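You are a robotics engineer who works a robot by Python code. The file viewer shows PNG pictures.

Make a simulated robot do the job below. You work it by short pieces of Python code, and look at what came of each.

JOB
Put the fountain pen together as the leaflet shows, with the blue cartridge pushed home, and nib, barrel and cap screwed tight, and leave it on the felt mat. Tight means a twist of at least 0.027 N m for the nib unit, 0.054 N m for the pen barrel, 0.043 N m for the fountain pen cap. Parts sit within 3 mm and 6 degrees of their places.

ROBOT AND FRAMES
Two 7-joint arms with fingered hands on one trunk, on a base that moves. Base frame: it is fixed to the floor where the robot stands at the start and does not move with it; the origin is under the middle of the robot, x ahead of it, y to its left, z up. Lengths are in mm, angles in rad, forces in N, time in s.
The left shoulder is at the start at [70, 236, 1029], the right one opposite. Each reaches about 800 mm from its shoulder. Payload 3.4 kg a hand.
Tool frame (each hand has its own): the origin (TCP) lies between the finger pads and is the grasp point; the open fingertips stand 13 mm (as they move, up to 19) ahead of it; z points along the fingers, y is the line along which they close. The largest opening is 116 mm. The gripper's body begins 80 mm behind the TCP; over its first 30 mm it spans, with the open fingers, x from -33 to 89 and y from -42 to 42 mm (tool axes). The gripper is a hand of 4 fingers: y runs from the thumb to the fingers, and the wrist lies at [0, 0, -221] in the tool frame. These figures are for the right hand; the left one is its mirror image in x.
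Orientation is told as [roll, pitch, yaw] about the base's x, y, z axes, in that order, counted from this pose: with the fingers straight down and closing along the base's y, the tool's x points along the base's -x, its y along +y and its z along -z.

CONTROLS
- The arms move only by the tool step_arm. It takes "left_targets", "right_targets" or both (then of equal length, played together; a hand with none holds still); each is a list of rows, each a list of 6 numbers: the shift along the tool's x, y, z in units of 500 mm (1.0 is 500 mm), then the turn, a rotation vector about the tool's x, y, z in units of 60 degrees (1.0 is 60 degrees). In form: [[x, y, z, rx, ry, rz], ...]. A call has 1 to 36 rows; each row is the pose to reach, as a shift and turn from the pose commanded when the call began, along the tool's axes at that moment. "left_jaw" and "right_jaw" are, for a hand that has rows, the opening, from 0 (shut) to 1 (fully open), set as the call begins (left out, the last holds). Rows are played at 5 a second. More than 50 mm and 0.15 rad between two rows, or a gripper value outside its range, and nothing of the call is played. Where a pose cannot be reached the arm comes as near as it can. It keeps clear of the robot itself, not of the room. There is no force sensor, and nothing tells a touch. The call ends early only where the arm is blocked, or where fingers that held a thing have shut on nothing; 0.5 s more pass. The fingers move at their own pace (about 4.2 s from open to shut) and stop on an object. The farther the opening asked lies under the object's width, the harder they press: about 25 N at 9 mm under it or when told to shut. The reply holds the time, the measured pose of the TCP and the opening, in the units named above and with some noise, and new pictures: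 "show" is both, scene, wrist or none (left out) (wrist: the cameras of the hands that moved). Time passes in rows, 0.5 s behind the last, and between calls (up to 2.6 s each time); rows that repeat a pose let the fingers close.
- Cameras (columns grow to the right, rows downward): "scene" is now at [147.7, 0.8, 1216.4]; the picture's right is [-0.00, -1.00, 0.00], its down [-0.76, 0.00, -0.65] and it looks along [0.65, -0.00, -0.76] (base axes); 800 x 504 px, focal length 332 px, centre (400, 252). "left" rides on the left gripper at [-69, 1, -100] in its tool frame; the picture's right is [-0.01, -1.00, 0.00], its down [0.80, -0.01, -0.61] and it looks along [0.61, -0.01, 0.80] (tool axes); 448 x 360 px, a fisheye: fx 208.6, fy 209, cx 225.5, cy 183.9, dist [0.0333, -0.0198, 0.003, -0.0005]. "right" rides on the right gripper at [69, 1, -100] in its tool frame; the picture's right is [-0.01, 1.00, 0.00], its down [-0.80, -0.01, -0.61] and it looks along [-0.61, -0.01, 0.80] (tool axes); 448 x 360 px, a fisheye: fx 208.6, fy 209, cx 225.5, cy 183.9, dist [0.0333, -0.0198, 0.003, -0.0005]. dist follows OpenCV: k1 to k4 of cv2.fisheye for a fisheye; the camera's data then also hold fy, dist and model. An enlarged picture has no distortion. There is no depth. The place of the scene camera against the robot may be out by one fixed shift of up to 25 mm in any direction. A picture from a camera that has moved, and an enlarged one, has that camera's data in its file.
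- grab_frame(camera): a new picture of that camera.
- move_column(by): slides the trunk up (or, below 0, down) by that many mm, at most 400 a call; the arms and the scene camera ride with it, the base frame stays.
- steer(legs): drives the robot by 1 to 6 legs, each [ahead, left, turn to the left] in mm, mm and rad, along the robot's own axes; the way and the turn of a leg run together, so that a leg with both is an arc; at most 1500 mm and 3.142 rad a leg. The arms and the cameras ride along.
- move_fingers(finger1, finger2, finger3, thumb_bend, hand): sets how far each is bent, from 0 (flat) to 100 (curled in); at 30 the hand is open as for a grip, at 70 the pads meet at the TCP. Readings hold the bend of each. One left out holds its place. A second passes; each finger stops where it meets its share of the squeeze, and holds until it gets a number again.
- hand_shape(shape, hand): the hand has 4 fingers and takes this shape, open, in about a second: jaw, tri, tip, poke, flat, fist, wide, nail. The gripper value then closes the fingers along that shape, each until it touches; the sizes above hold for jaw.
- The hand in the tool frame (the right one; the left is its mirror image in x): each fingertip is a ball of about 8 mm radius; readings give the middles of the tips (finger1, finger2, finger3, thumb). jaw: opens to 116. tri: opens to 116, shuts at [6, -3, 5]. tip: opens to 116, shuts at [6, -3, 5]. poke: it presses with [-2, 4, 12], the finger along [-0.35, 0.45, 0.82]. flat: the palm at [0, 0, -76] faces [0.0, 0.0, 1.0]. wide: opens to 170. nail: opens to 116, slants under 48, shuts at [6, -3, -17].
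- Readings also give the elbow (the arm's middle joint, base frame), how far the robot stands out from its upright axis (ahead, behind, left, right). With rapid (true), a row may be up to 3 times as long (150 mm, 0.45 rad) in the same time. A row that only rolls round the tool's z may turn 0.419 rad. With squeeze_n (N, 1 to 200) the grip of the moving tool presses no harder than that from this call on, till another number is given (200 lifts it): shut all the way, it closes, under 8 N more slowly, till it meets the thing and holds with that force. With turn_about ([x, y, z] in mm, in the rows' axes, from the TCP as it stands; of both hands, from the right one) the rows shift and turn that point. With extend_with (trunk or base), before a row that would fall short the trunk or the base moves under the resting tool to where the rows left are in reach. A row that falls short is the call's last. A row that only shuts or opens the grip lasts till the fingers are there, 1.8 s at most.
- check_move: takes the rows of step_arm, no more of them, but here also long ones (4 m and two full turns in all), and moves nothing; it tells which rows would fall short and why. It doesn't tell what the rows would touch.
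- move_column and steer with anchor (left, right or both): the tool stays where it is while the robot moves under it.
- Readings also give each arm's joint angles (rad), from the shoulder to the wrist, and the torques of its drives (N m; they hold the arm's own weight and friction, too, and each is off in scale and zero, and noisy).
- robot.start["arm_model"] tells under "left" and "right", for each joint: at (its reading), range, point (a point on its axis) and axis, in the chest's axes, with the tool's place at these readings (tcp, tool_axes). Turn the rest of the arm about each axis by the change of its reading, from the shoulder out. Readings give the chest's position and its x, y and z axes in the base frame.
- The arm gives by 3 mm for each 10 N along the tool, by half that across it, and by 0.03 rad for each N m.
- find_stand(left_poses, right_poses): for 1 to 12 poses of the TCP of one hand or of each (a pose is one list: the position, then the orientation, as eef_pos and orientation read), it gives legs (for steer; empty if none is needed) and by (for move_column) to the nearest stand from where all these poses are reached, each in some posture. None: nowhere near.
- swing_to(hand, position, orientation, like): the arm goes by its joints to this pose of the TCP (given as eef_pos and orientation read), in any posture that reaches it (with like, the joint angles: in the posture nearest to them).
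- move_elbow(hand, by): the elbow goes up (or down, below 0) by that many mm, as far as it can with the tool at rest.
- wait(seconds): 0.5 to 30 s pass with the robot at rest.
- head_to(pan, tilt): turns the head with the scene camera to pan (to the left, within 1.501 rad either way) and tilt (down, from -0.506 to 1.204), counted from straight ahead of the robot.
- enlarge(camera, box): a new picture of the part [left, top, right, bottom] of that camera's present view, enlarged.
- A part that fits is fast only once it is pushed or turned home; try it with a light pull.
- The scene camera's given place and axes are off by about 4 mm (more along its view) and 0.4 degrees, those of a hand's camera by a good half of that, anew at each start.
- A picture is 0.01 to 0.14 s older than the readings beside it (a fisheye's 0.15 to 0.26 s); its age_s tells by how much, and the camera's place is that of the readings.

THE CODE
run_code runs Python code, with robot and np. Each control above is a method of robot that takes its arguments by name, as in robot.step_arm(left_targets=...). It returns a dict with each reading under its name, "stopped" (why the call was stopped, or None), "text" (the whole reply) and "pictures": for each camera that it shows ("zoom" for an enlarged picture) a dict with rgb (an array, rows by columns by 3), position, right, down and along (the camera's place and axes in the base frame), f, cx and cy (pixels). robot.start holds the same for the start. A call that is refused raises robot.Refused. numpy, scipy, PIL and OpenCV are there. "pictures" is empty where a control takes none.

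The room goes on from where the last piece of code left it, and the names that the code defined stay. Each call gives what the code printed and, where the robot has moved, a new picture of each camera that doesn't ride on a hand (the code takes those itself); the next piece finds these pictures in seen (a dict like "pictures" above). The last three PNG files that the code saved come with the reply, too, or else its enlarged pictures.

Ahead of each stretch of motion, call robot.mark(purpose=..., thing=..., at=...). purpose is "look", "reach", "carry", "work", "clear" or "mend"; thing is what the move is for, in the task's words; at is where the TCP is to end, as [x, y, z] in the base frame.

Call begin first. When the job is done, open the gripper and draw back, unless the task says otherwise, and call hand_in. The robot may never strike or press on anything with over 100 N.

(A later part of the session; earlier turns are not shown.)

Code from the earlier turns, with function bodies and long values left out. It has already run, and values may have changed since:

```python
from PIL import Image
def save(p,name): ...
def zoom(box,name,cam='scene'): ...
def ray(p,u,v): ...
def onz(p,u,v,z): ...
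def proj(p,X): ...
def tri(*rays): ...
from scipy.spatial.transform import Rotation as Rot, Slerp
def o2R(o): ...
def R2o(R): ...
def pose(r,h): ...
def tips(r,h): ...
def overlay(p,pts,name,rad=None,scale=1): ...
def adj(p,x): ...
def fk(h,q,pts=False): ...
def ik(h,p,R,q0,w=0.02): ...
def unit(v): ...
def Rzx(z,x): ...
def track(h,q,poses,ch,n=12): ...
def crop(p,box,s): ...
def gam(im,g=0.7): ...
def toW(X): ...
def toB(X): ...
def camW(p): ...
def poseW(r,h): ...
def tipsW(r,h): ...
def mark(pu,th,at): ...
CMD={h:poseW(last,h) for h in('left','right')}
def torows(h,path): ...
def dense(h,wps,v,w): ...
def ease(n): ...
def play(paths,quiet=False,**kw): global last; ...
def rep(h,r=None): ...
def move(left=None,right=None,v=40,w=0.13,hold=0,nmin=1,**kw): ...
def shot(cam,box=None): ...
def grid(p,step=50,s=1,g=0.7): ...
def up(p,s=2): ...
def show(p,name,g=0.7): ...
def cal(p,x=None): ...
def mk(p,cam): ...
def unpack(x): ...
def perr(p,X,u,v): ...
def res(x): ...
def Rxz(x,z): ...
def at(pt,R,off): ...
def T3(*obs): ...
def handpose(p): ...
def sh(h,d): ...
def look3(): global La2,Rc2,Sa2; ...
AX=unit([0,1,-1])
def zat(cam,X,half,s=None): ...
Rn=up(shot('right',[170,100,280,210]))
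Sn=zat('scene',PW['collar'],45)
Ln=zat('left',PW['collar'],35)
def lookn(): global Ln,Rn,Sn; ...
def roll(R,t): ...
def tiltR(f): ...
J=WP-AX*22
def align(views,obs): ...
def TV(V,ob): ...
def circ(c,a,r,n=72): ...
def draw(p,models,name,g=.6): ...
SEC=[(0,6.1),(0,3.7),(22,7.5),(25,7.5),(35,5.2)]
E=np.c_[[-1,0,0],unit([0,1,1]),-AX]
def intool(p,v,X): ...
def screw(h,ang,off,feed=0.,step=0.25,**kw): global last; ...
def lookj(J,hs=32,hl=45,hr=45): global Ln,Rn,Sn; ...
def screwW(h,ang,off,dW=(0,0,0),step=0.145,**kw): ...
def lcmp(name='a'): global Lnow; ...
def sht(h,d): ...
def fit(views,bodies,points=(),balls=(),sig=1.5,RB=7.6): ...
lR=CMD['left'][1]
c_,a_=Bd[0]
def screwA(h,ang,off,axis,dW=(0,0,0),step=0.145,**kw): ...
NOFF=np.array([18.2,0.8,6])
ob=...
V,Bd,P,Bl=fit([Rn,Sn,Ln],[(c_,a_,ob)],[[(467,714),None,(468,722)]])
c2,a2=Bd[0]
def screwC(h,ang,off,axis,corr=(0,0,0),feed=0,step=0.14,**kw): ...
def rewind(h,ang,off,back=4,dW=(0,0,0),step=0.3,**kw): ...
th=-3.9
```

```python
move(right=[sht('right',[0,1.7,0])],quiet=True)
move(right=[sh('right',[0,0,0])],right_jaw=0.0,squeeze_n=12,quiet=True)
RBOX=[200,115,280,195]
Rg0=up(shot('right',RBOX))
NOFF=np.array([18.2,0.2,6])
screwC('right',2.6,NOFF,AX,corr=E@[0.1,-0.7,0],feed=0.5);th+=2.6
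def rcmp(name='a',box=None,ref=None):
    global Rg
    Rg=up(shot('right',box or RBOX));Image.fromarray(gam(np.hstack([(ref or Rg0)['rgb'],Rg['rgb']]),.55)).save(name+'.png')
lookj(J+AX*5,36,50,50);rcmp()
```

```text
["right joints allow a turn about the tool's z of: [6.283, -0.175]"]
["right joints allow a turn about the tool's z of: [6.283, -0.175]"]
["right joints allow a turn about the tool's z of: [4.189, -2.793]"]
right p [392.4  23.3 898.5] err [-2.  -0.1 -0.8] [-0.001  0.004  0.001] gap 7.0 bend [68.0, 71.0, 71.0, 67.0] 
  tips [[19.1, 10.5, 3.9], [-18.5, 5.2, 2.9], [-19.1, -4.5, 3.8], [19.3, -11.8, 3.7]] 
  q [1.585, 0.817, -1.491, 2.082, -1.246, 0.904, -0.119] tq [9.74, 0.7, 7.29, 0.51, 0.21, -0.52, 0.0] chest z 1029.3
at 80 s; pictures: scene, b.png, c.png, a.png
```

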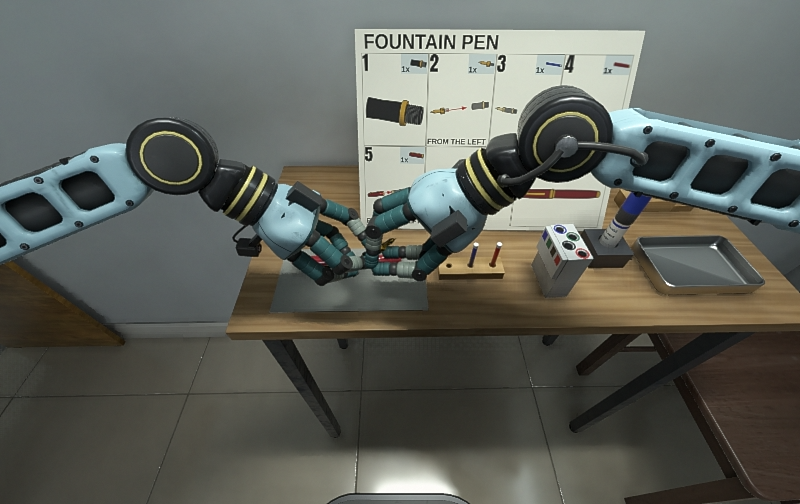

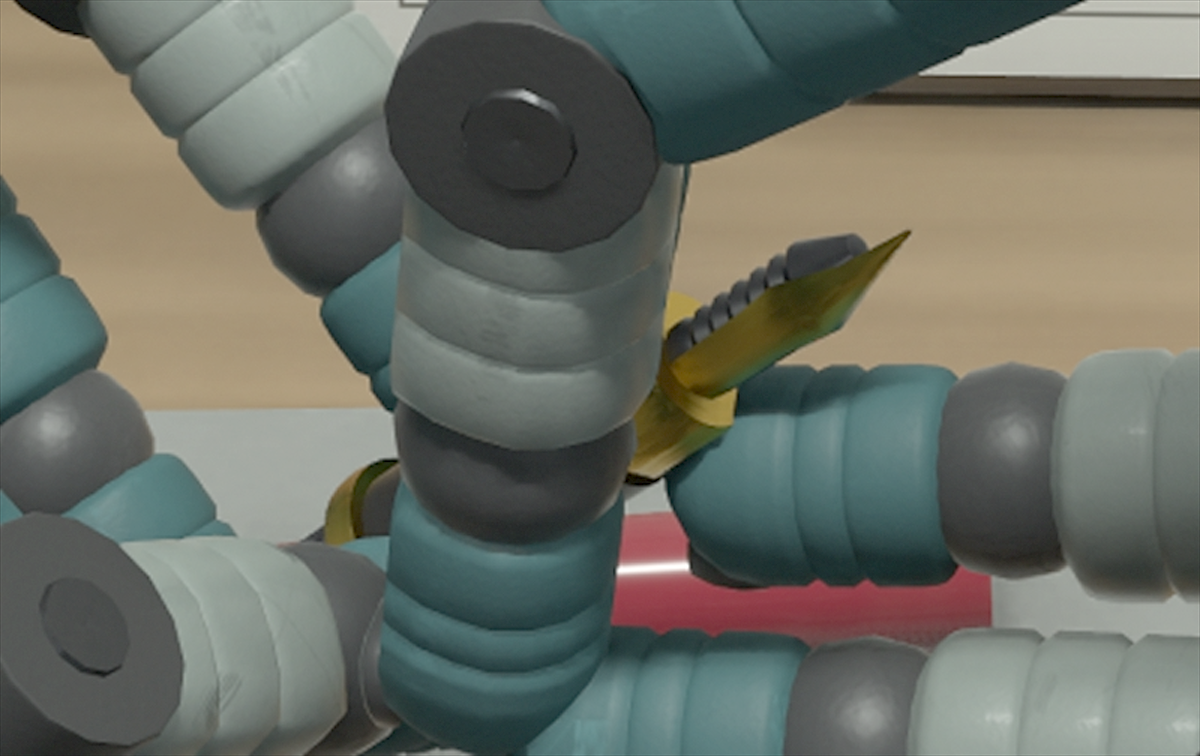

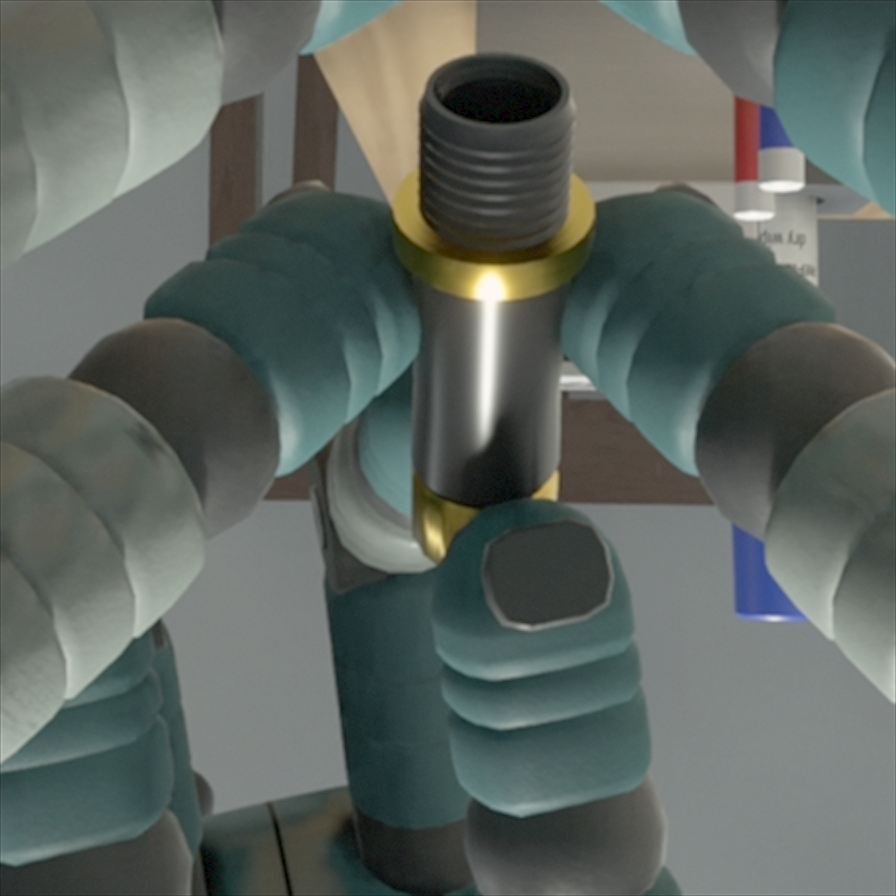

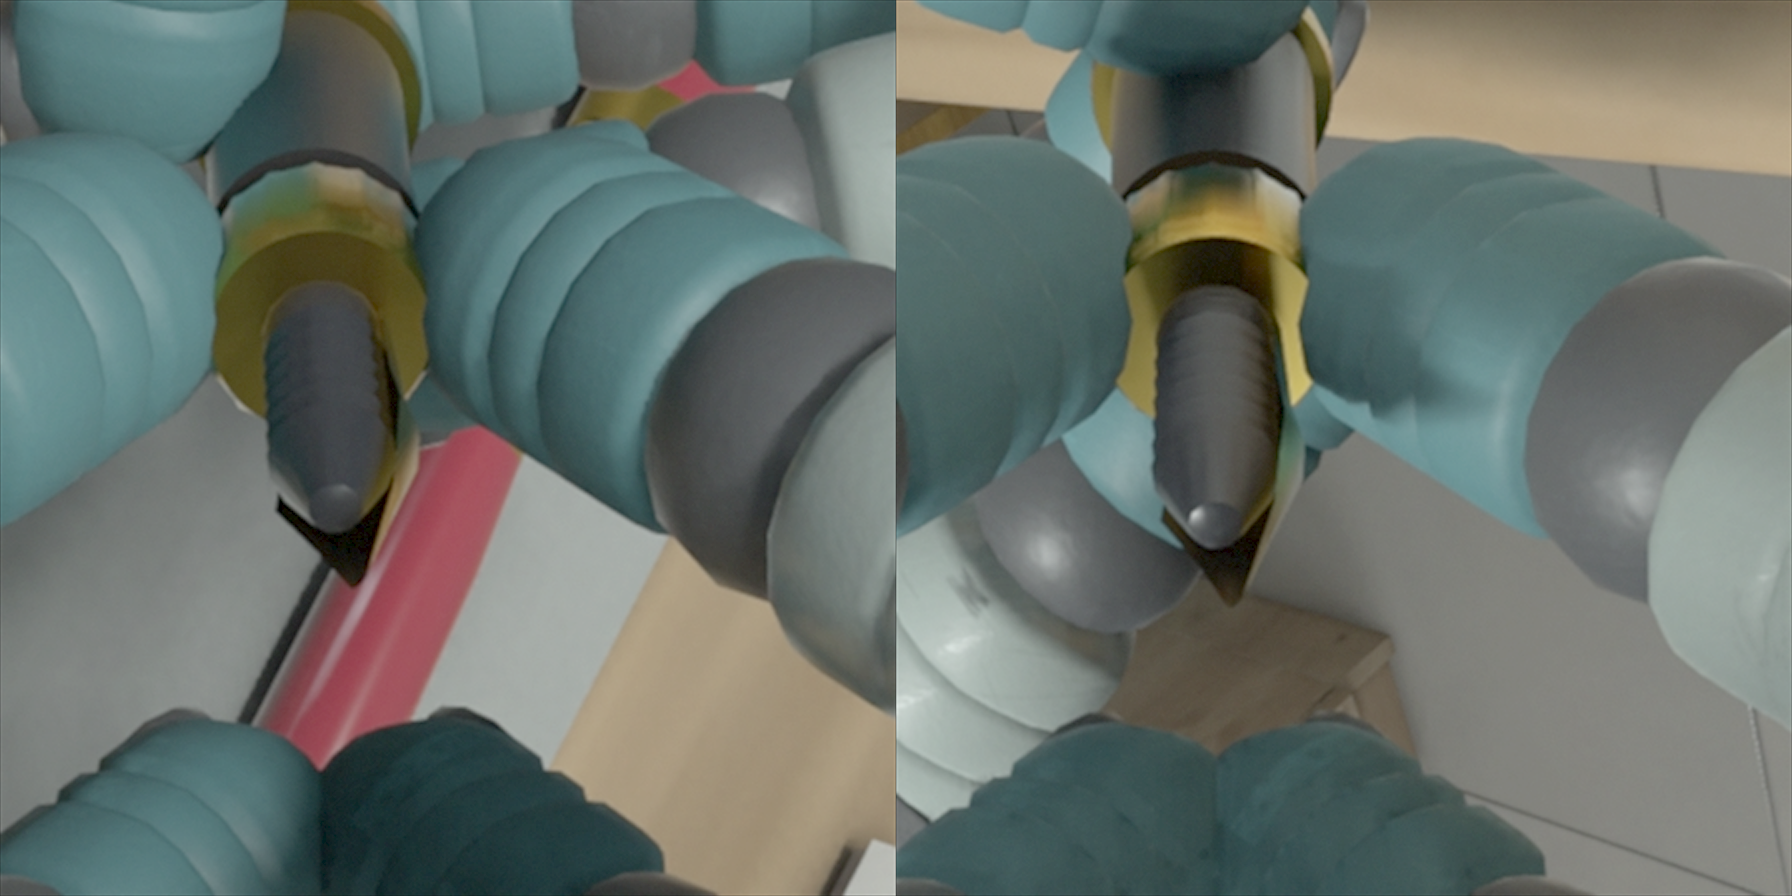

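```python
LBOX=[190,160,260,230]
Lg0=up(shot('left',LBOX));Rg0=Rg
screwC('right',1.2,NOFF,AX,corr=E@[-0.3,0,0],feed=0.25);th+=1.2;rep('left')
def lcmp2(name='b',box=None):
    global Lg
    Lg=up(shot('left',box or LBOX));Image.fromarray(gam(np.hstack([Lg0['rgb'],Lg['rgb']]),.55)).save(name+'.png')
rcmp();lcmp2();show(up(zat('scene',J,36),1.5),'c',.6)
```

```text
["right joints allow a turn about the tool's z of: [3.142, -4.014]"]
right p [408.4  32.4 908.3] err [-2.1 -0.4 -0. ] [-0.002 -0.003  0.003] gap 7.0 bend [68.0, 71.0, 71.0, 67.0] 
  tips [[19.1, 10.5, 3.9], [-18.5, 5.2, 2.9], [-19.1, -4.5, 3.8], [19.2, -11.0, 3.9]] 
  q [1.712, 0.763, -1.607, 2.005, -1.148, 0.85, 1.025] tq [10.97, 0.03, 7.05, -0.67, 0.07, -0.43, 0.02] chest z 1029.9
left p [410.5  53.2 867.1] err [ 0.1 -0.8  2.2] [-0.002  0.002  0.005] gap 2.3 bend [71.0, 68.0, 67.0, 71.0] 
  tips [[-19.5, 5.7, 3.4], [19.4, 11.9, 5.0], [18.9, -11.8, 5.4], [-19.1, -7.1, 4.2]] 
  q [1.281, 1.004, -1.262, 2.073, 1.894, -1.03, -2.196] tq [9.27, 1.44, 5.43, 0.08, 0.14, 0.16, -0.01] chest z 1029.9
at 83 s; pictures: scene, a.png, b.png, c.png
```

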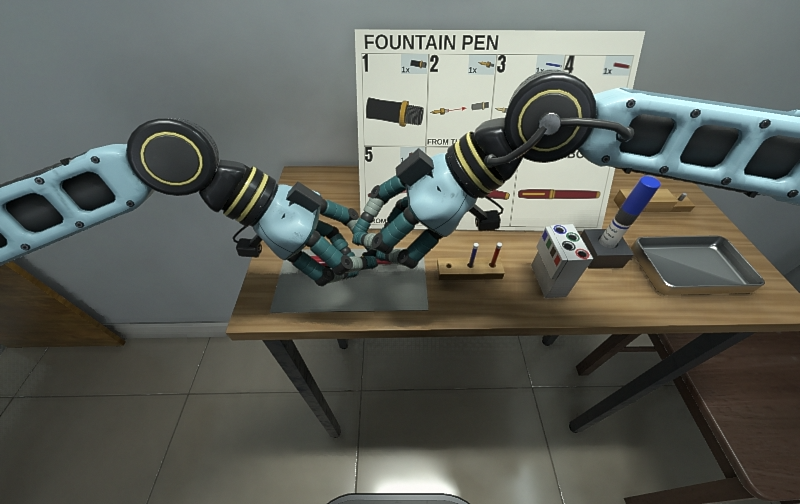

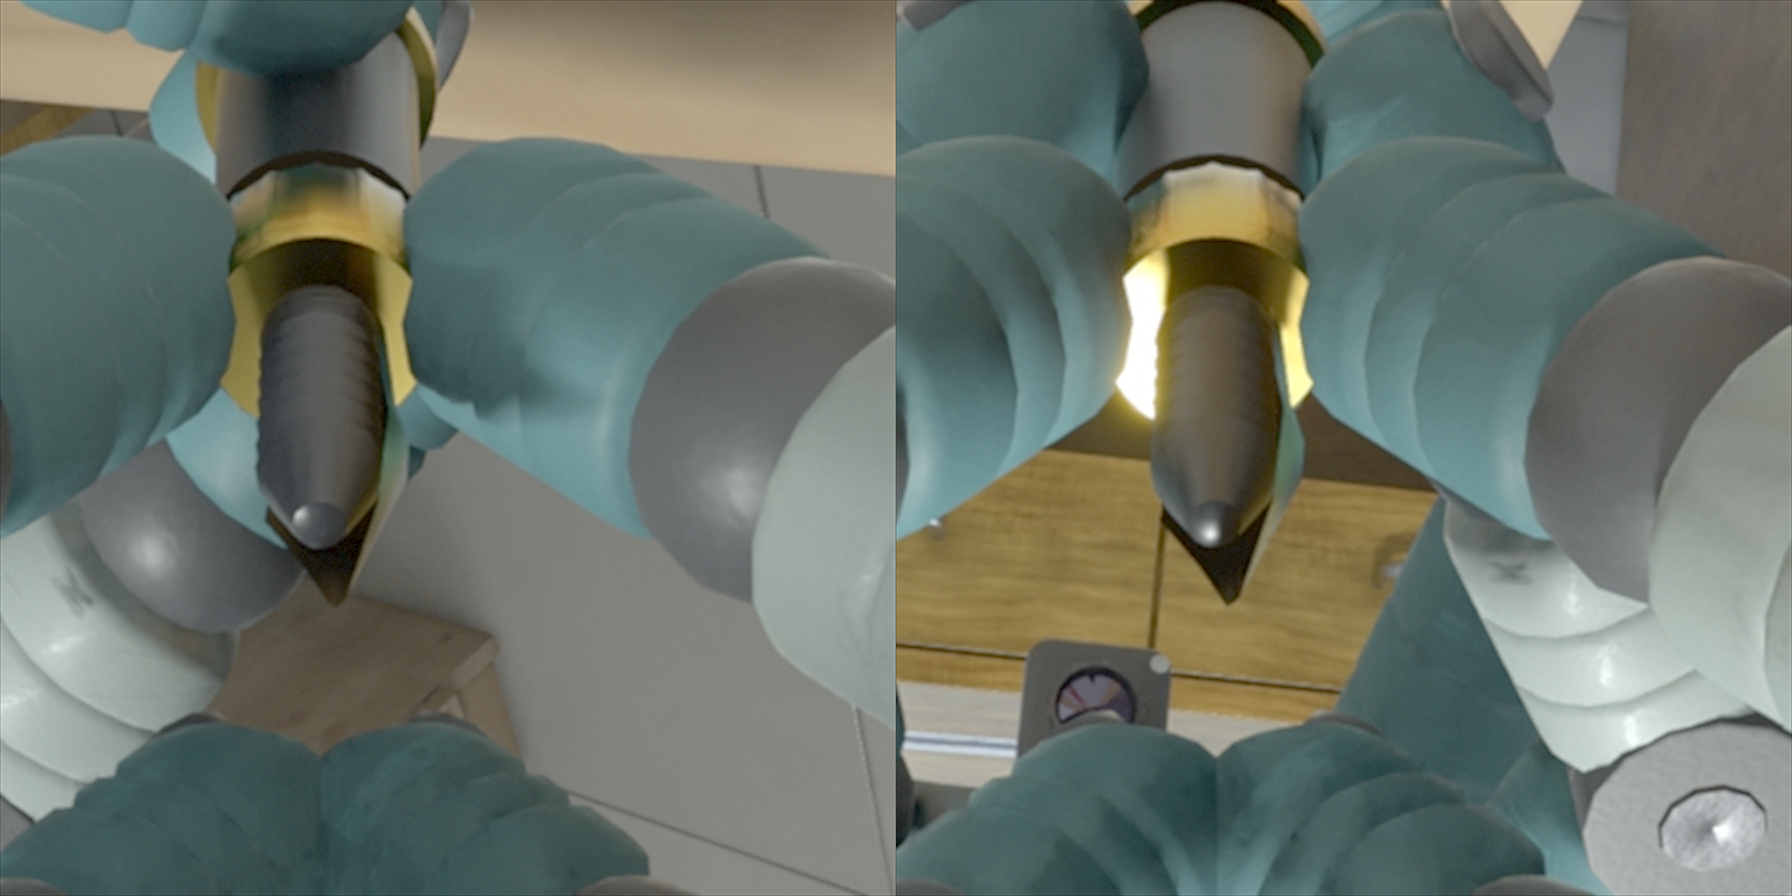

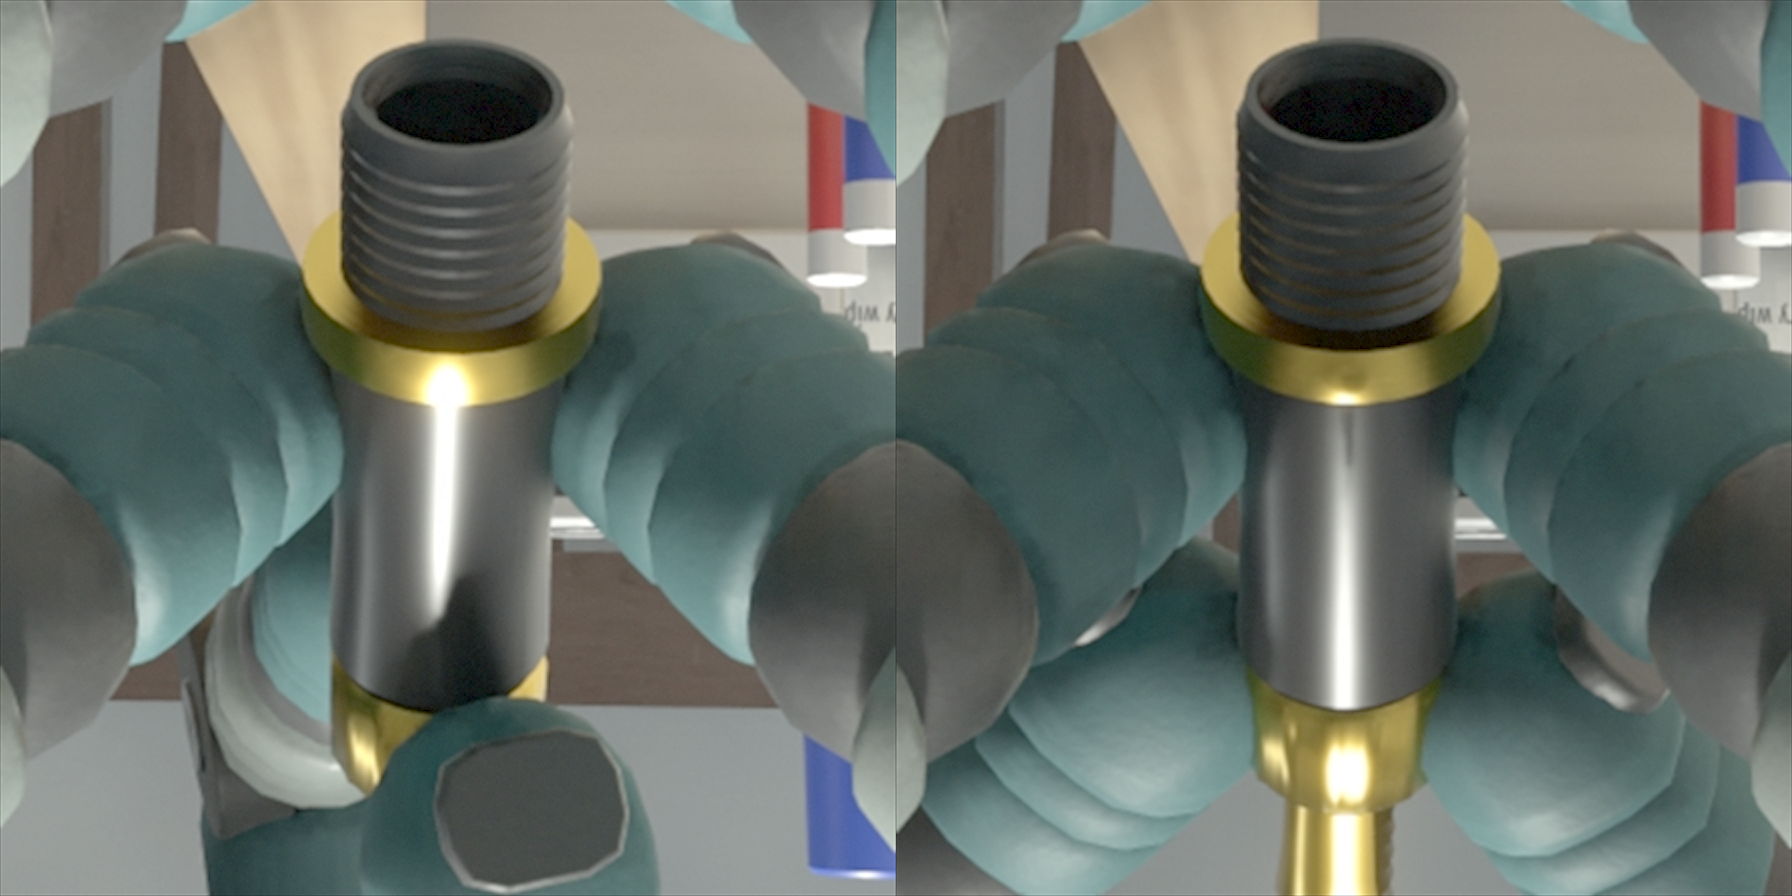

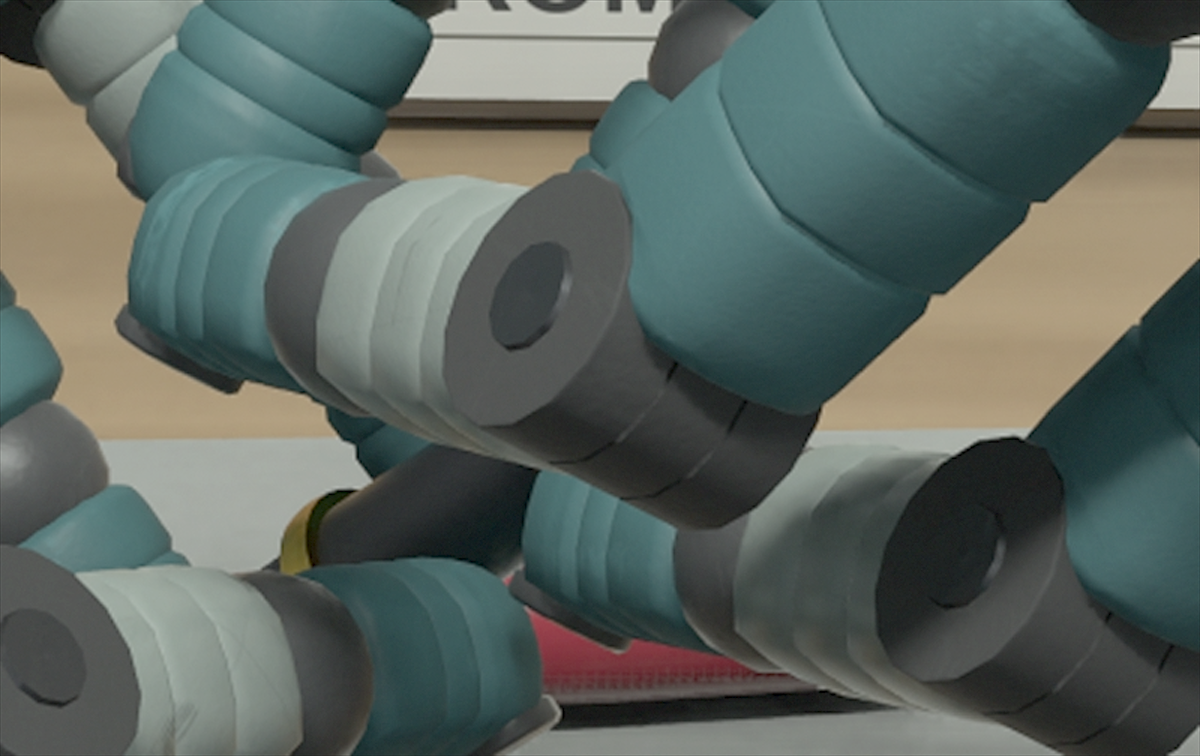

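```python
Lg0=Lg;Rg0=Rg
screwC('right',1.0,NOFF,AX,corr=E@[-0.1,0,0],feed=0.5);th+=1.0;rep('left')
rcmp();lcmp2()
```

```text
["right joints allow a turn about the tool's z of: [2.094, -5.061]"]
right p [426.4  28.8 902.8] err [-0.2  0.6 -0.3] [ 0.003 -0.005  0.003] gap 7.0 bend [68.0, 71.0, 71.0, 67.0] 
  tips [[19.1, 10.5, 3.9], [-18.5, 5.2, 2.9], [-19.1, -4.5, 3.8], [19.2, -11.0, 3.9]] 
  q [1.817, 0.742, -1.747, 1.941, -1.014, 0.789, 1.901] tq [10.67, 0.57, 6.66, -0.5, 0.16, -0.46, 0.03] chest z 1029.5
left p [410.5  53.3 866.9] err [ 0.1 -0.7  2. ] [-0.002  0.002  0.005] gap 2.4 bend [71.0, 68.0, 67.0, 71.0] 
  tips [[-19.5, 5.7, 3.4], [19.4, 11.9, 5.0], [18.9, -12.7, 5.5], [-19.1, -7.1, 4.2]] 
  q [1.281, 1.005, -1.26, 2.073, 1.895, -1.031, -2.196] tq [9.39, 1.75, 5.86, 0.51, 0.28, 0.39, 0.02] chest z 1029.5
at 85 s; pictures: scene, a.png, b.png
```

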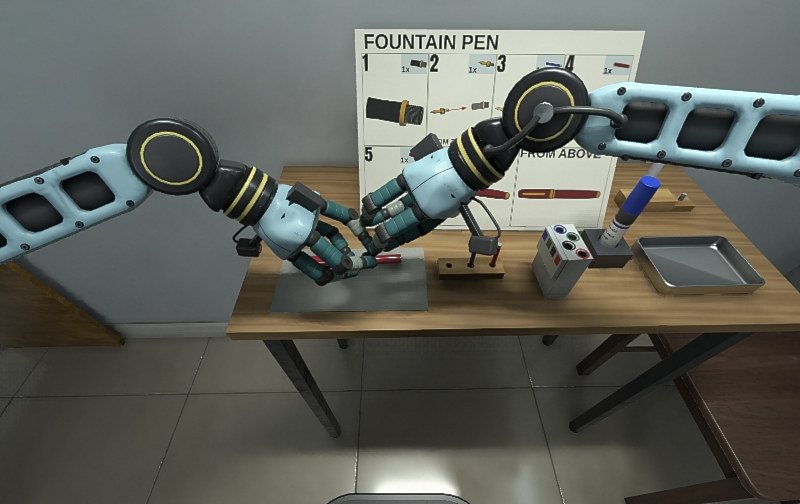

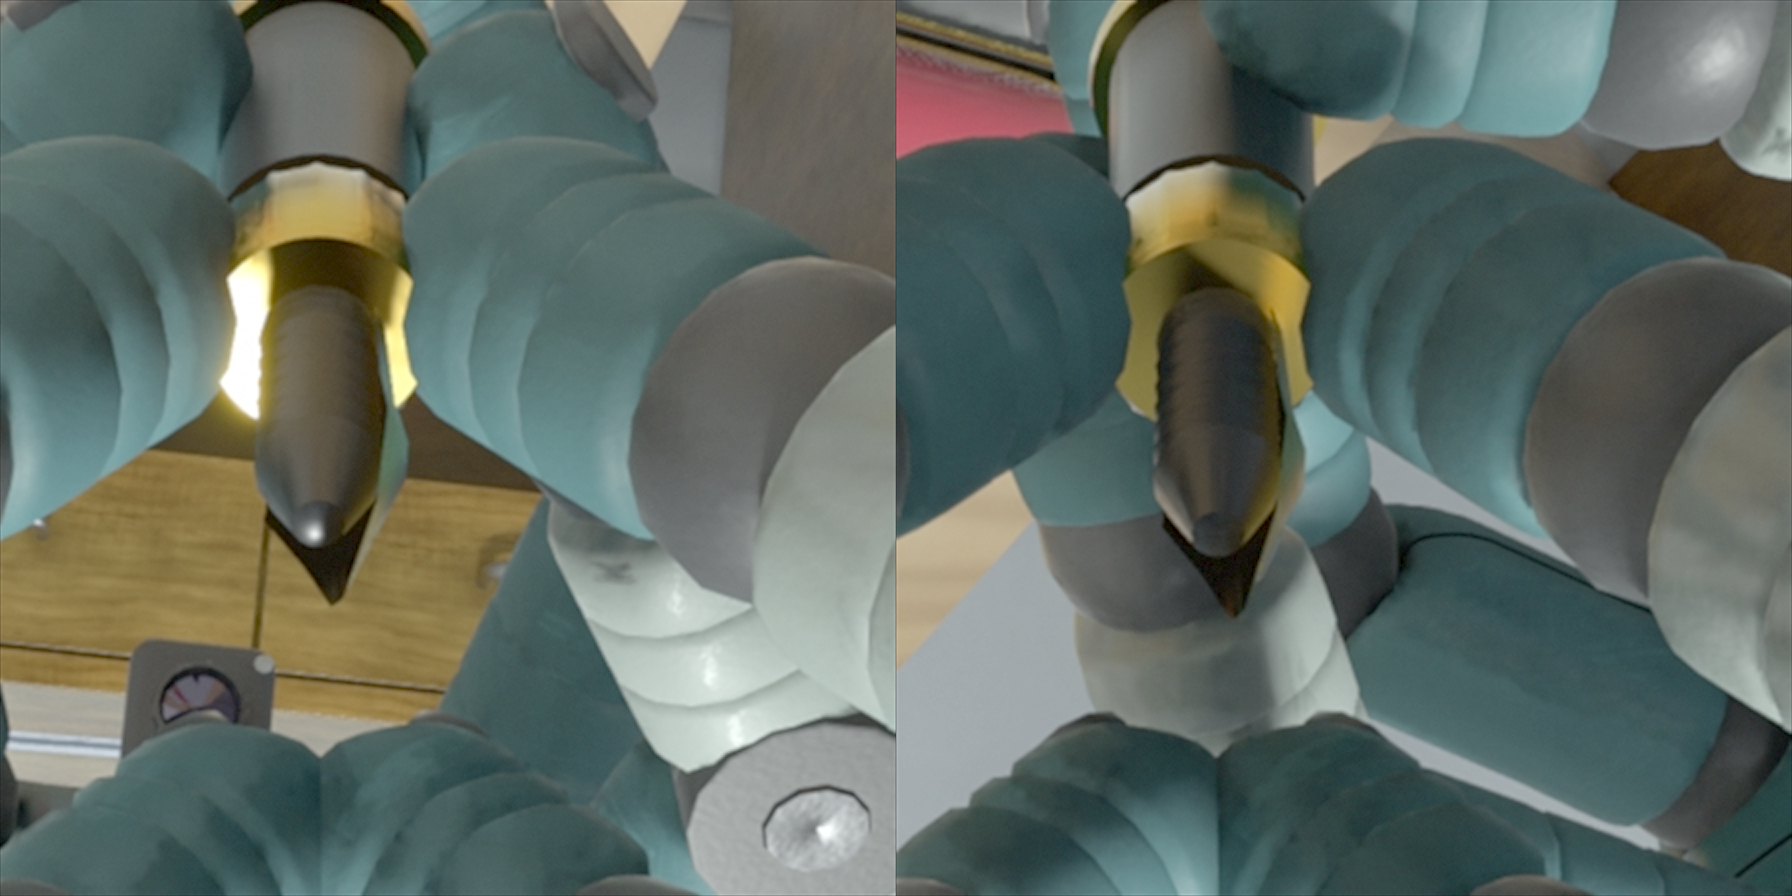

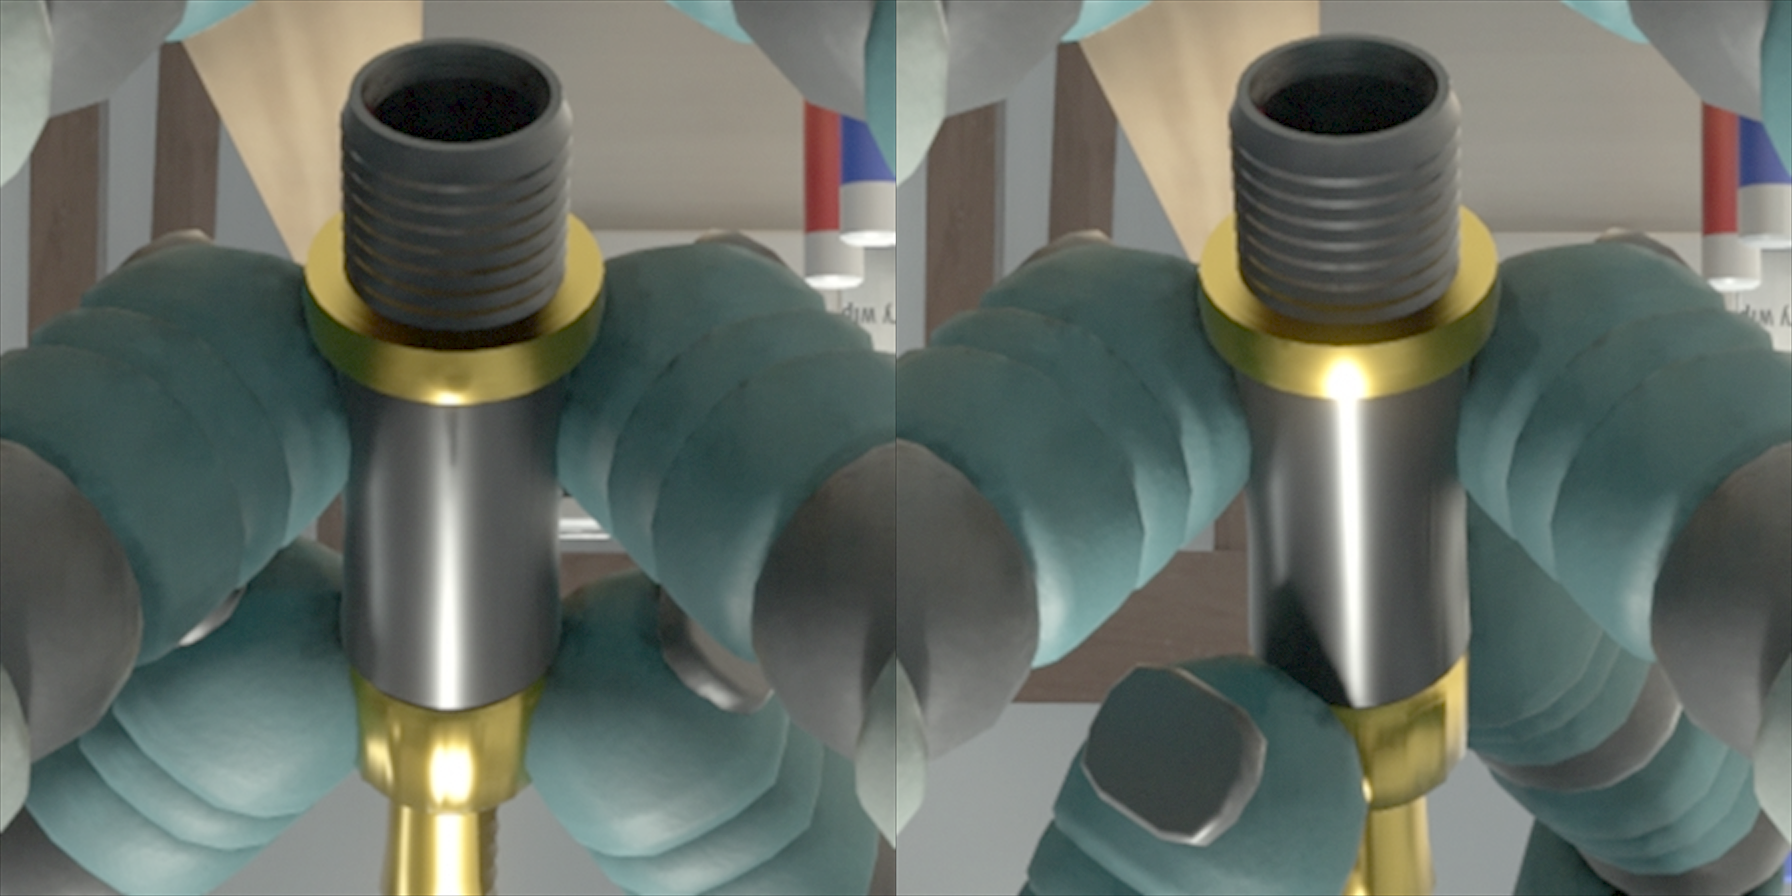

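```python
Lg0=Lg;Rg0=Rg
screwC('right',1.4,NOFF,AX,corr=E@[0.4,0,0],feed=0.3);th+=1.4;rep('left')
rcmp();lcmp2();show(up(zat('scene',J,30),1.5),'c',.6)
```

```text
["right joints allow a turn about the tool's z of: [0.698, -6.283]"]
right p [423.8  12.3 886.3] err [-1.5  0.4  0. ] [ 0.003 -0.002  0.   ] gap 7.0 bend [68.0, 71.0, 71.0, 67.0] 
  tips [[19.1, 10.5, 3.9], [-18.5, 5.2, 2.9], [-19.1, -4.5, 3.8], [19.2, -11.0, 3.9]] 
  q [2.119, 0.702, -2.142, 1.972, -0.651, 0.597, 3.009] tq [10.36, -0.53, 6.32, -0.91, 0.31, -0.33, 0.05] chest z 1029.6
left p [410.3  53.3 867. ] err [-0.1 -0.6  2.1] [0.003 0.001 0.002] gap 2.4 bend [71.0, 68.0, 67.0, 71.0] 
  tips [[-19.5, 5.7, 3.4], [19.4, 11.9, 5.0], [19.4, -12.2, 5.1], [-19.1, -7.1, 4.2]] 
  q [1.281, 1.004, -1.26, 2.073, 1.895, -1.031, -2.196] tq [9.76, 2.25, 5.79, -0.18, 0.16, 0.38, 0.02] chest z 1029.6
at 88 s; pictures: scene, a.png, b.png, c.png
```

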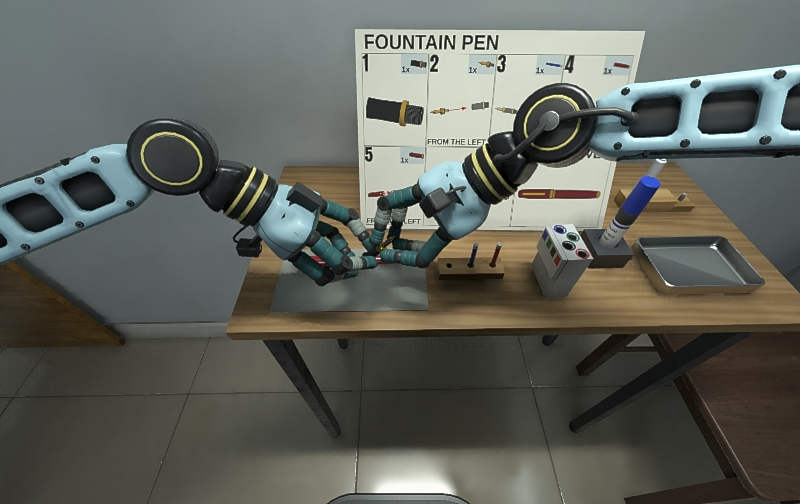

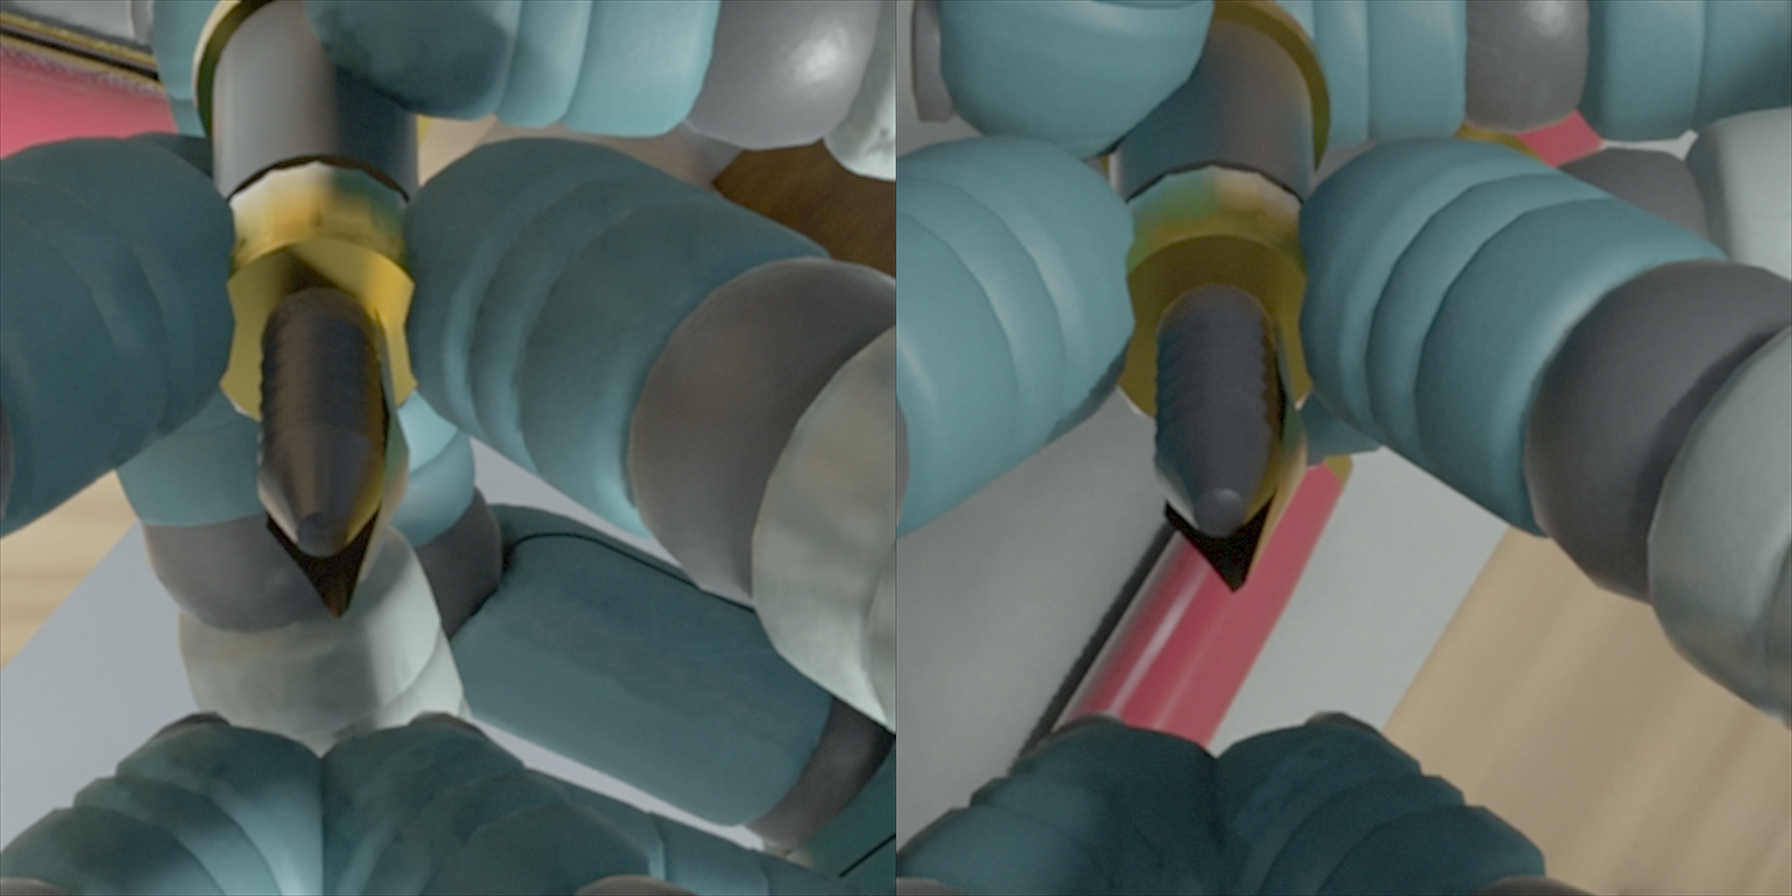

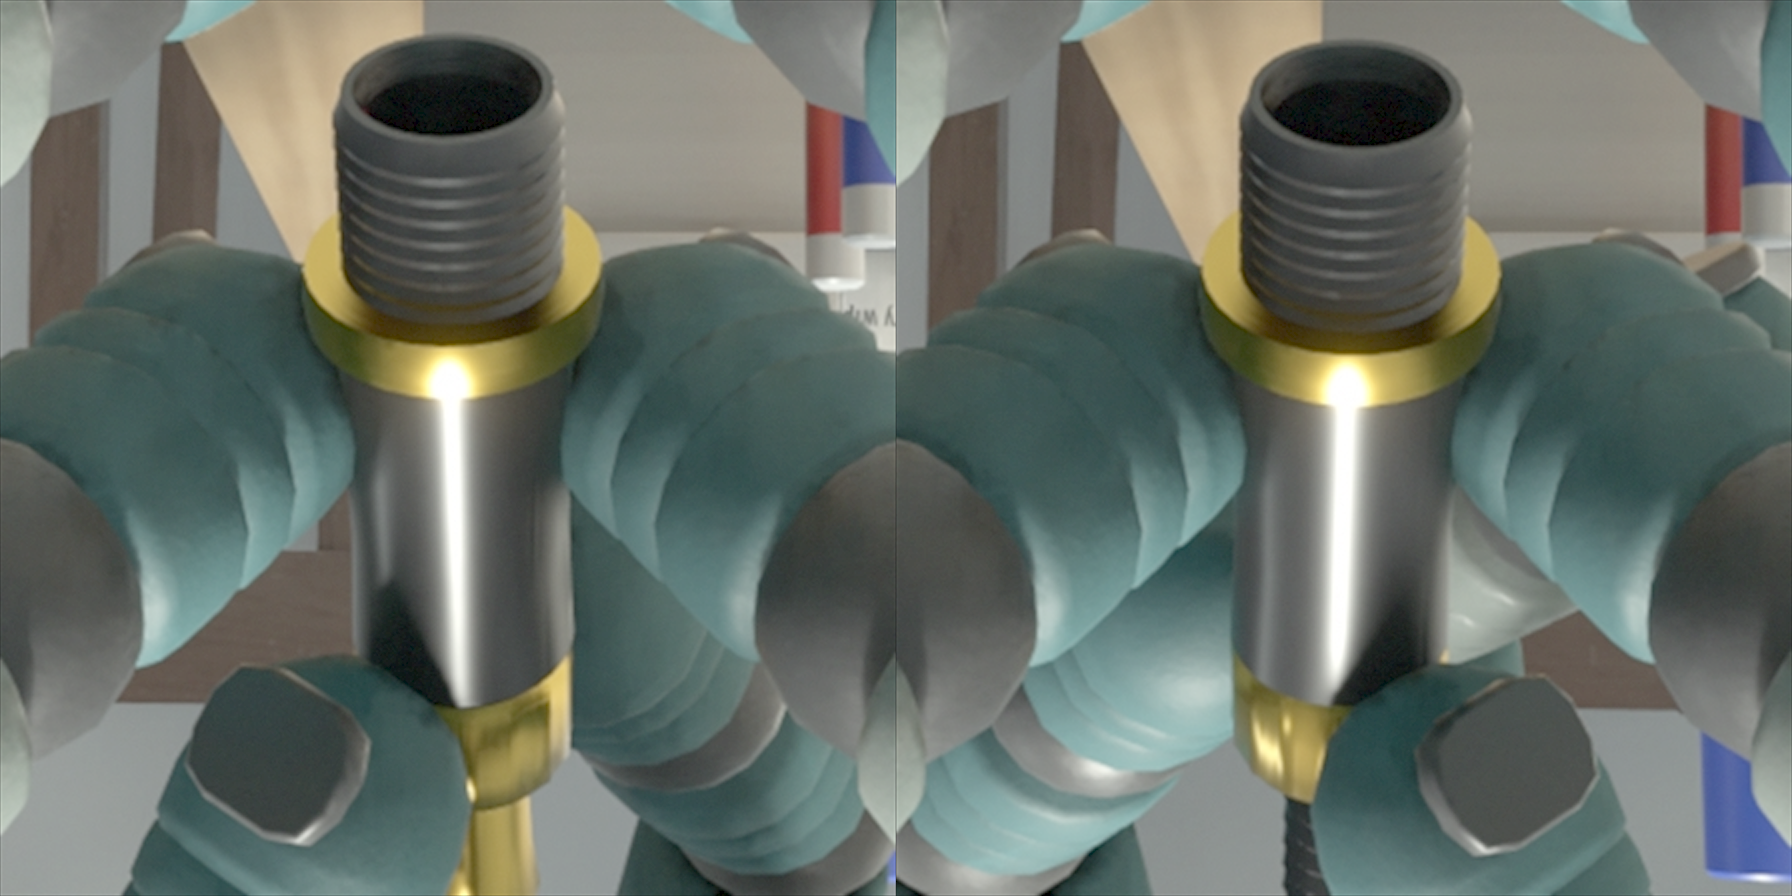

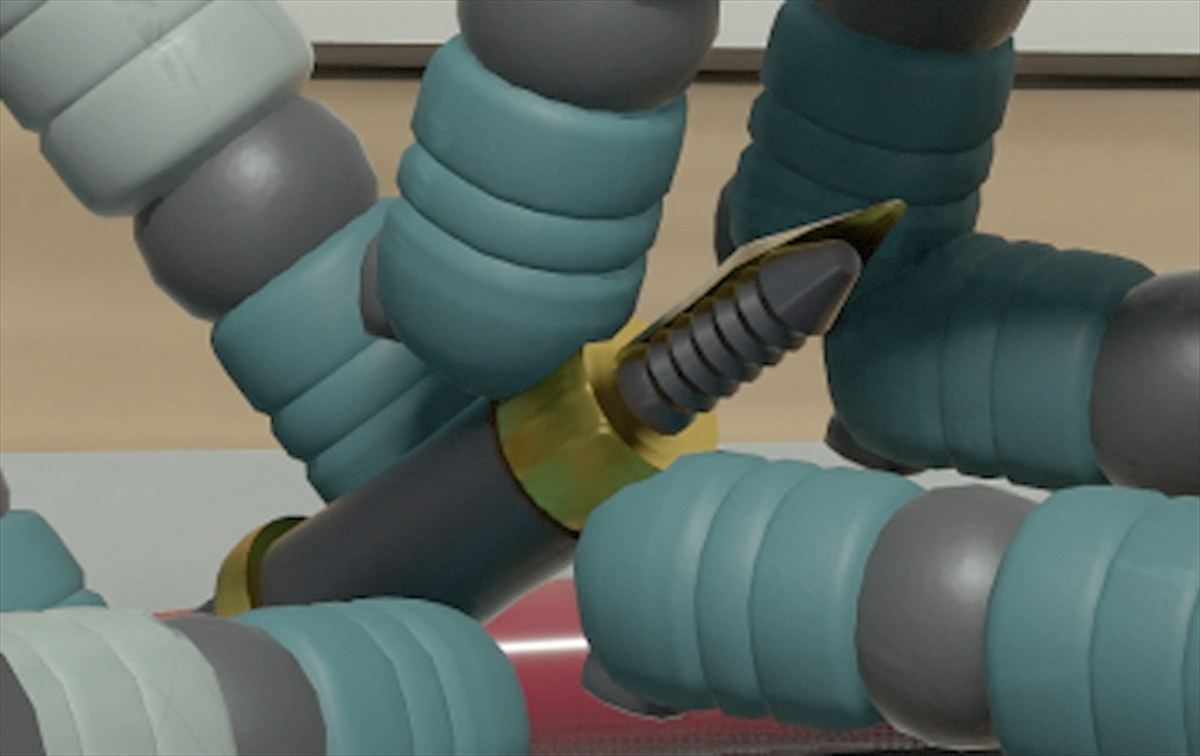

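```python
move(right=[sh('right',[0,0,0])],right_jaw=0.2,quiet=True)
rewind('right',-0.6-th,NOFF,dW=E@[-0.3,0,0]);th=-0.6
Lg0=Lg;Rg0=Rg
rcmp();lcmp2()
```

```text
["right joints allow a turn about the tool's z of: [0.698, -6.283]"]
["right joints allow a turn about the tool's z of: [3.491, -3.491]"]
right p [400.7  29.5 904.9] err [-1.3 -1.7 -0.8] [ 0.002 -0.001 -0.005] gap 23.7 bend [62.0, 62.0, 62.0, 62.0] 
  tips [[19.4, 19.8, 5.4], [-19.3, 19.0, 5.2], [-19.1, -19.6, 5.8], [19.3, -18.8, 4.0]] 
  q [1.738, 0.782, -1.642, 2.046, -1.148, 0.817, 0.543] tq [9.4, -0.5, 6.62, -0.13, 0.09, -0.48, 0.04] chest z 1029.6
at 92 s; pictures: scene, a.png, b.png
```

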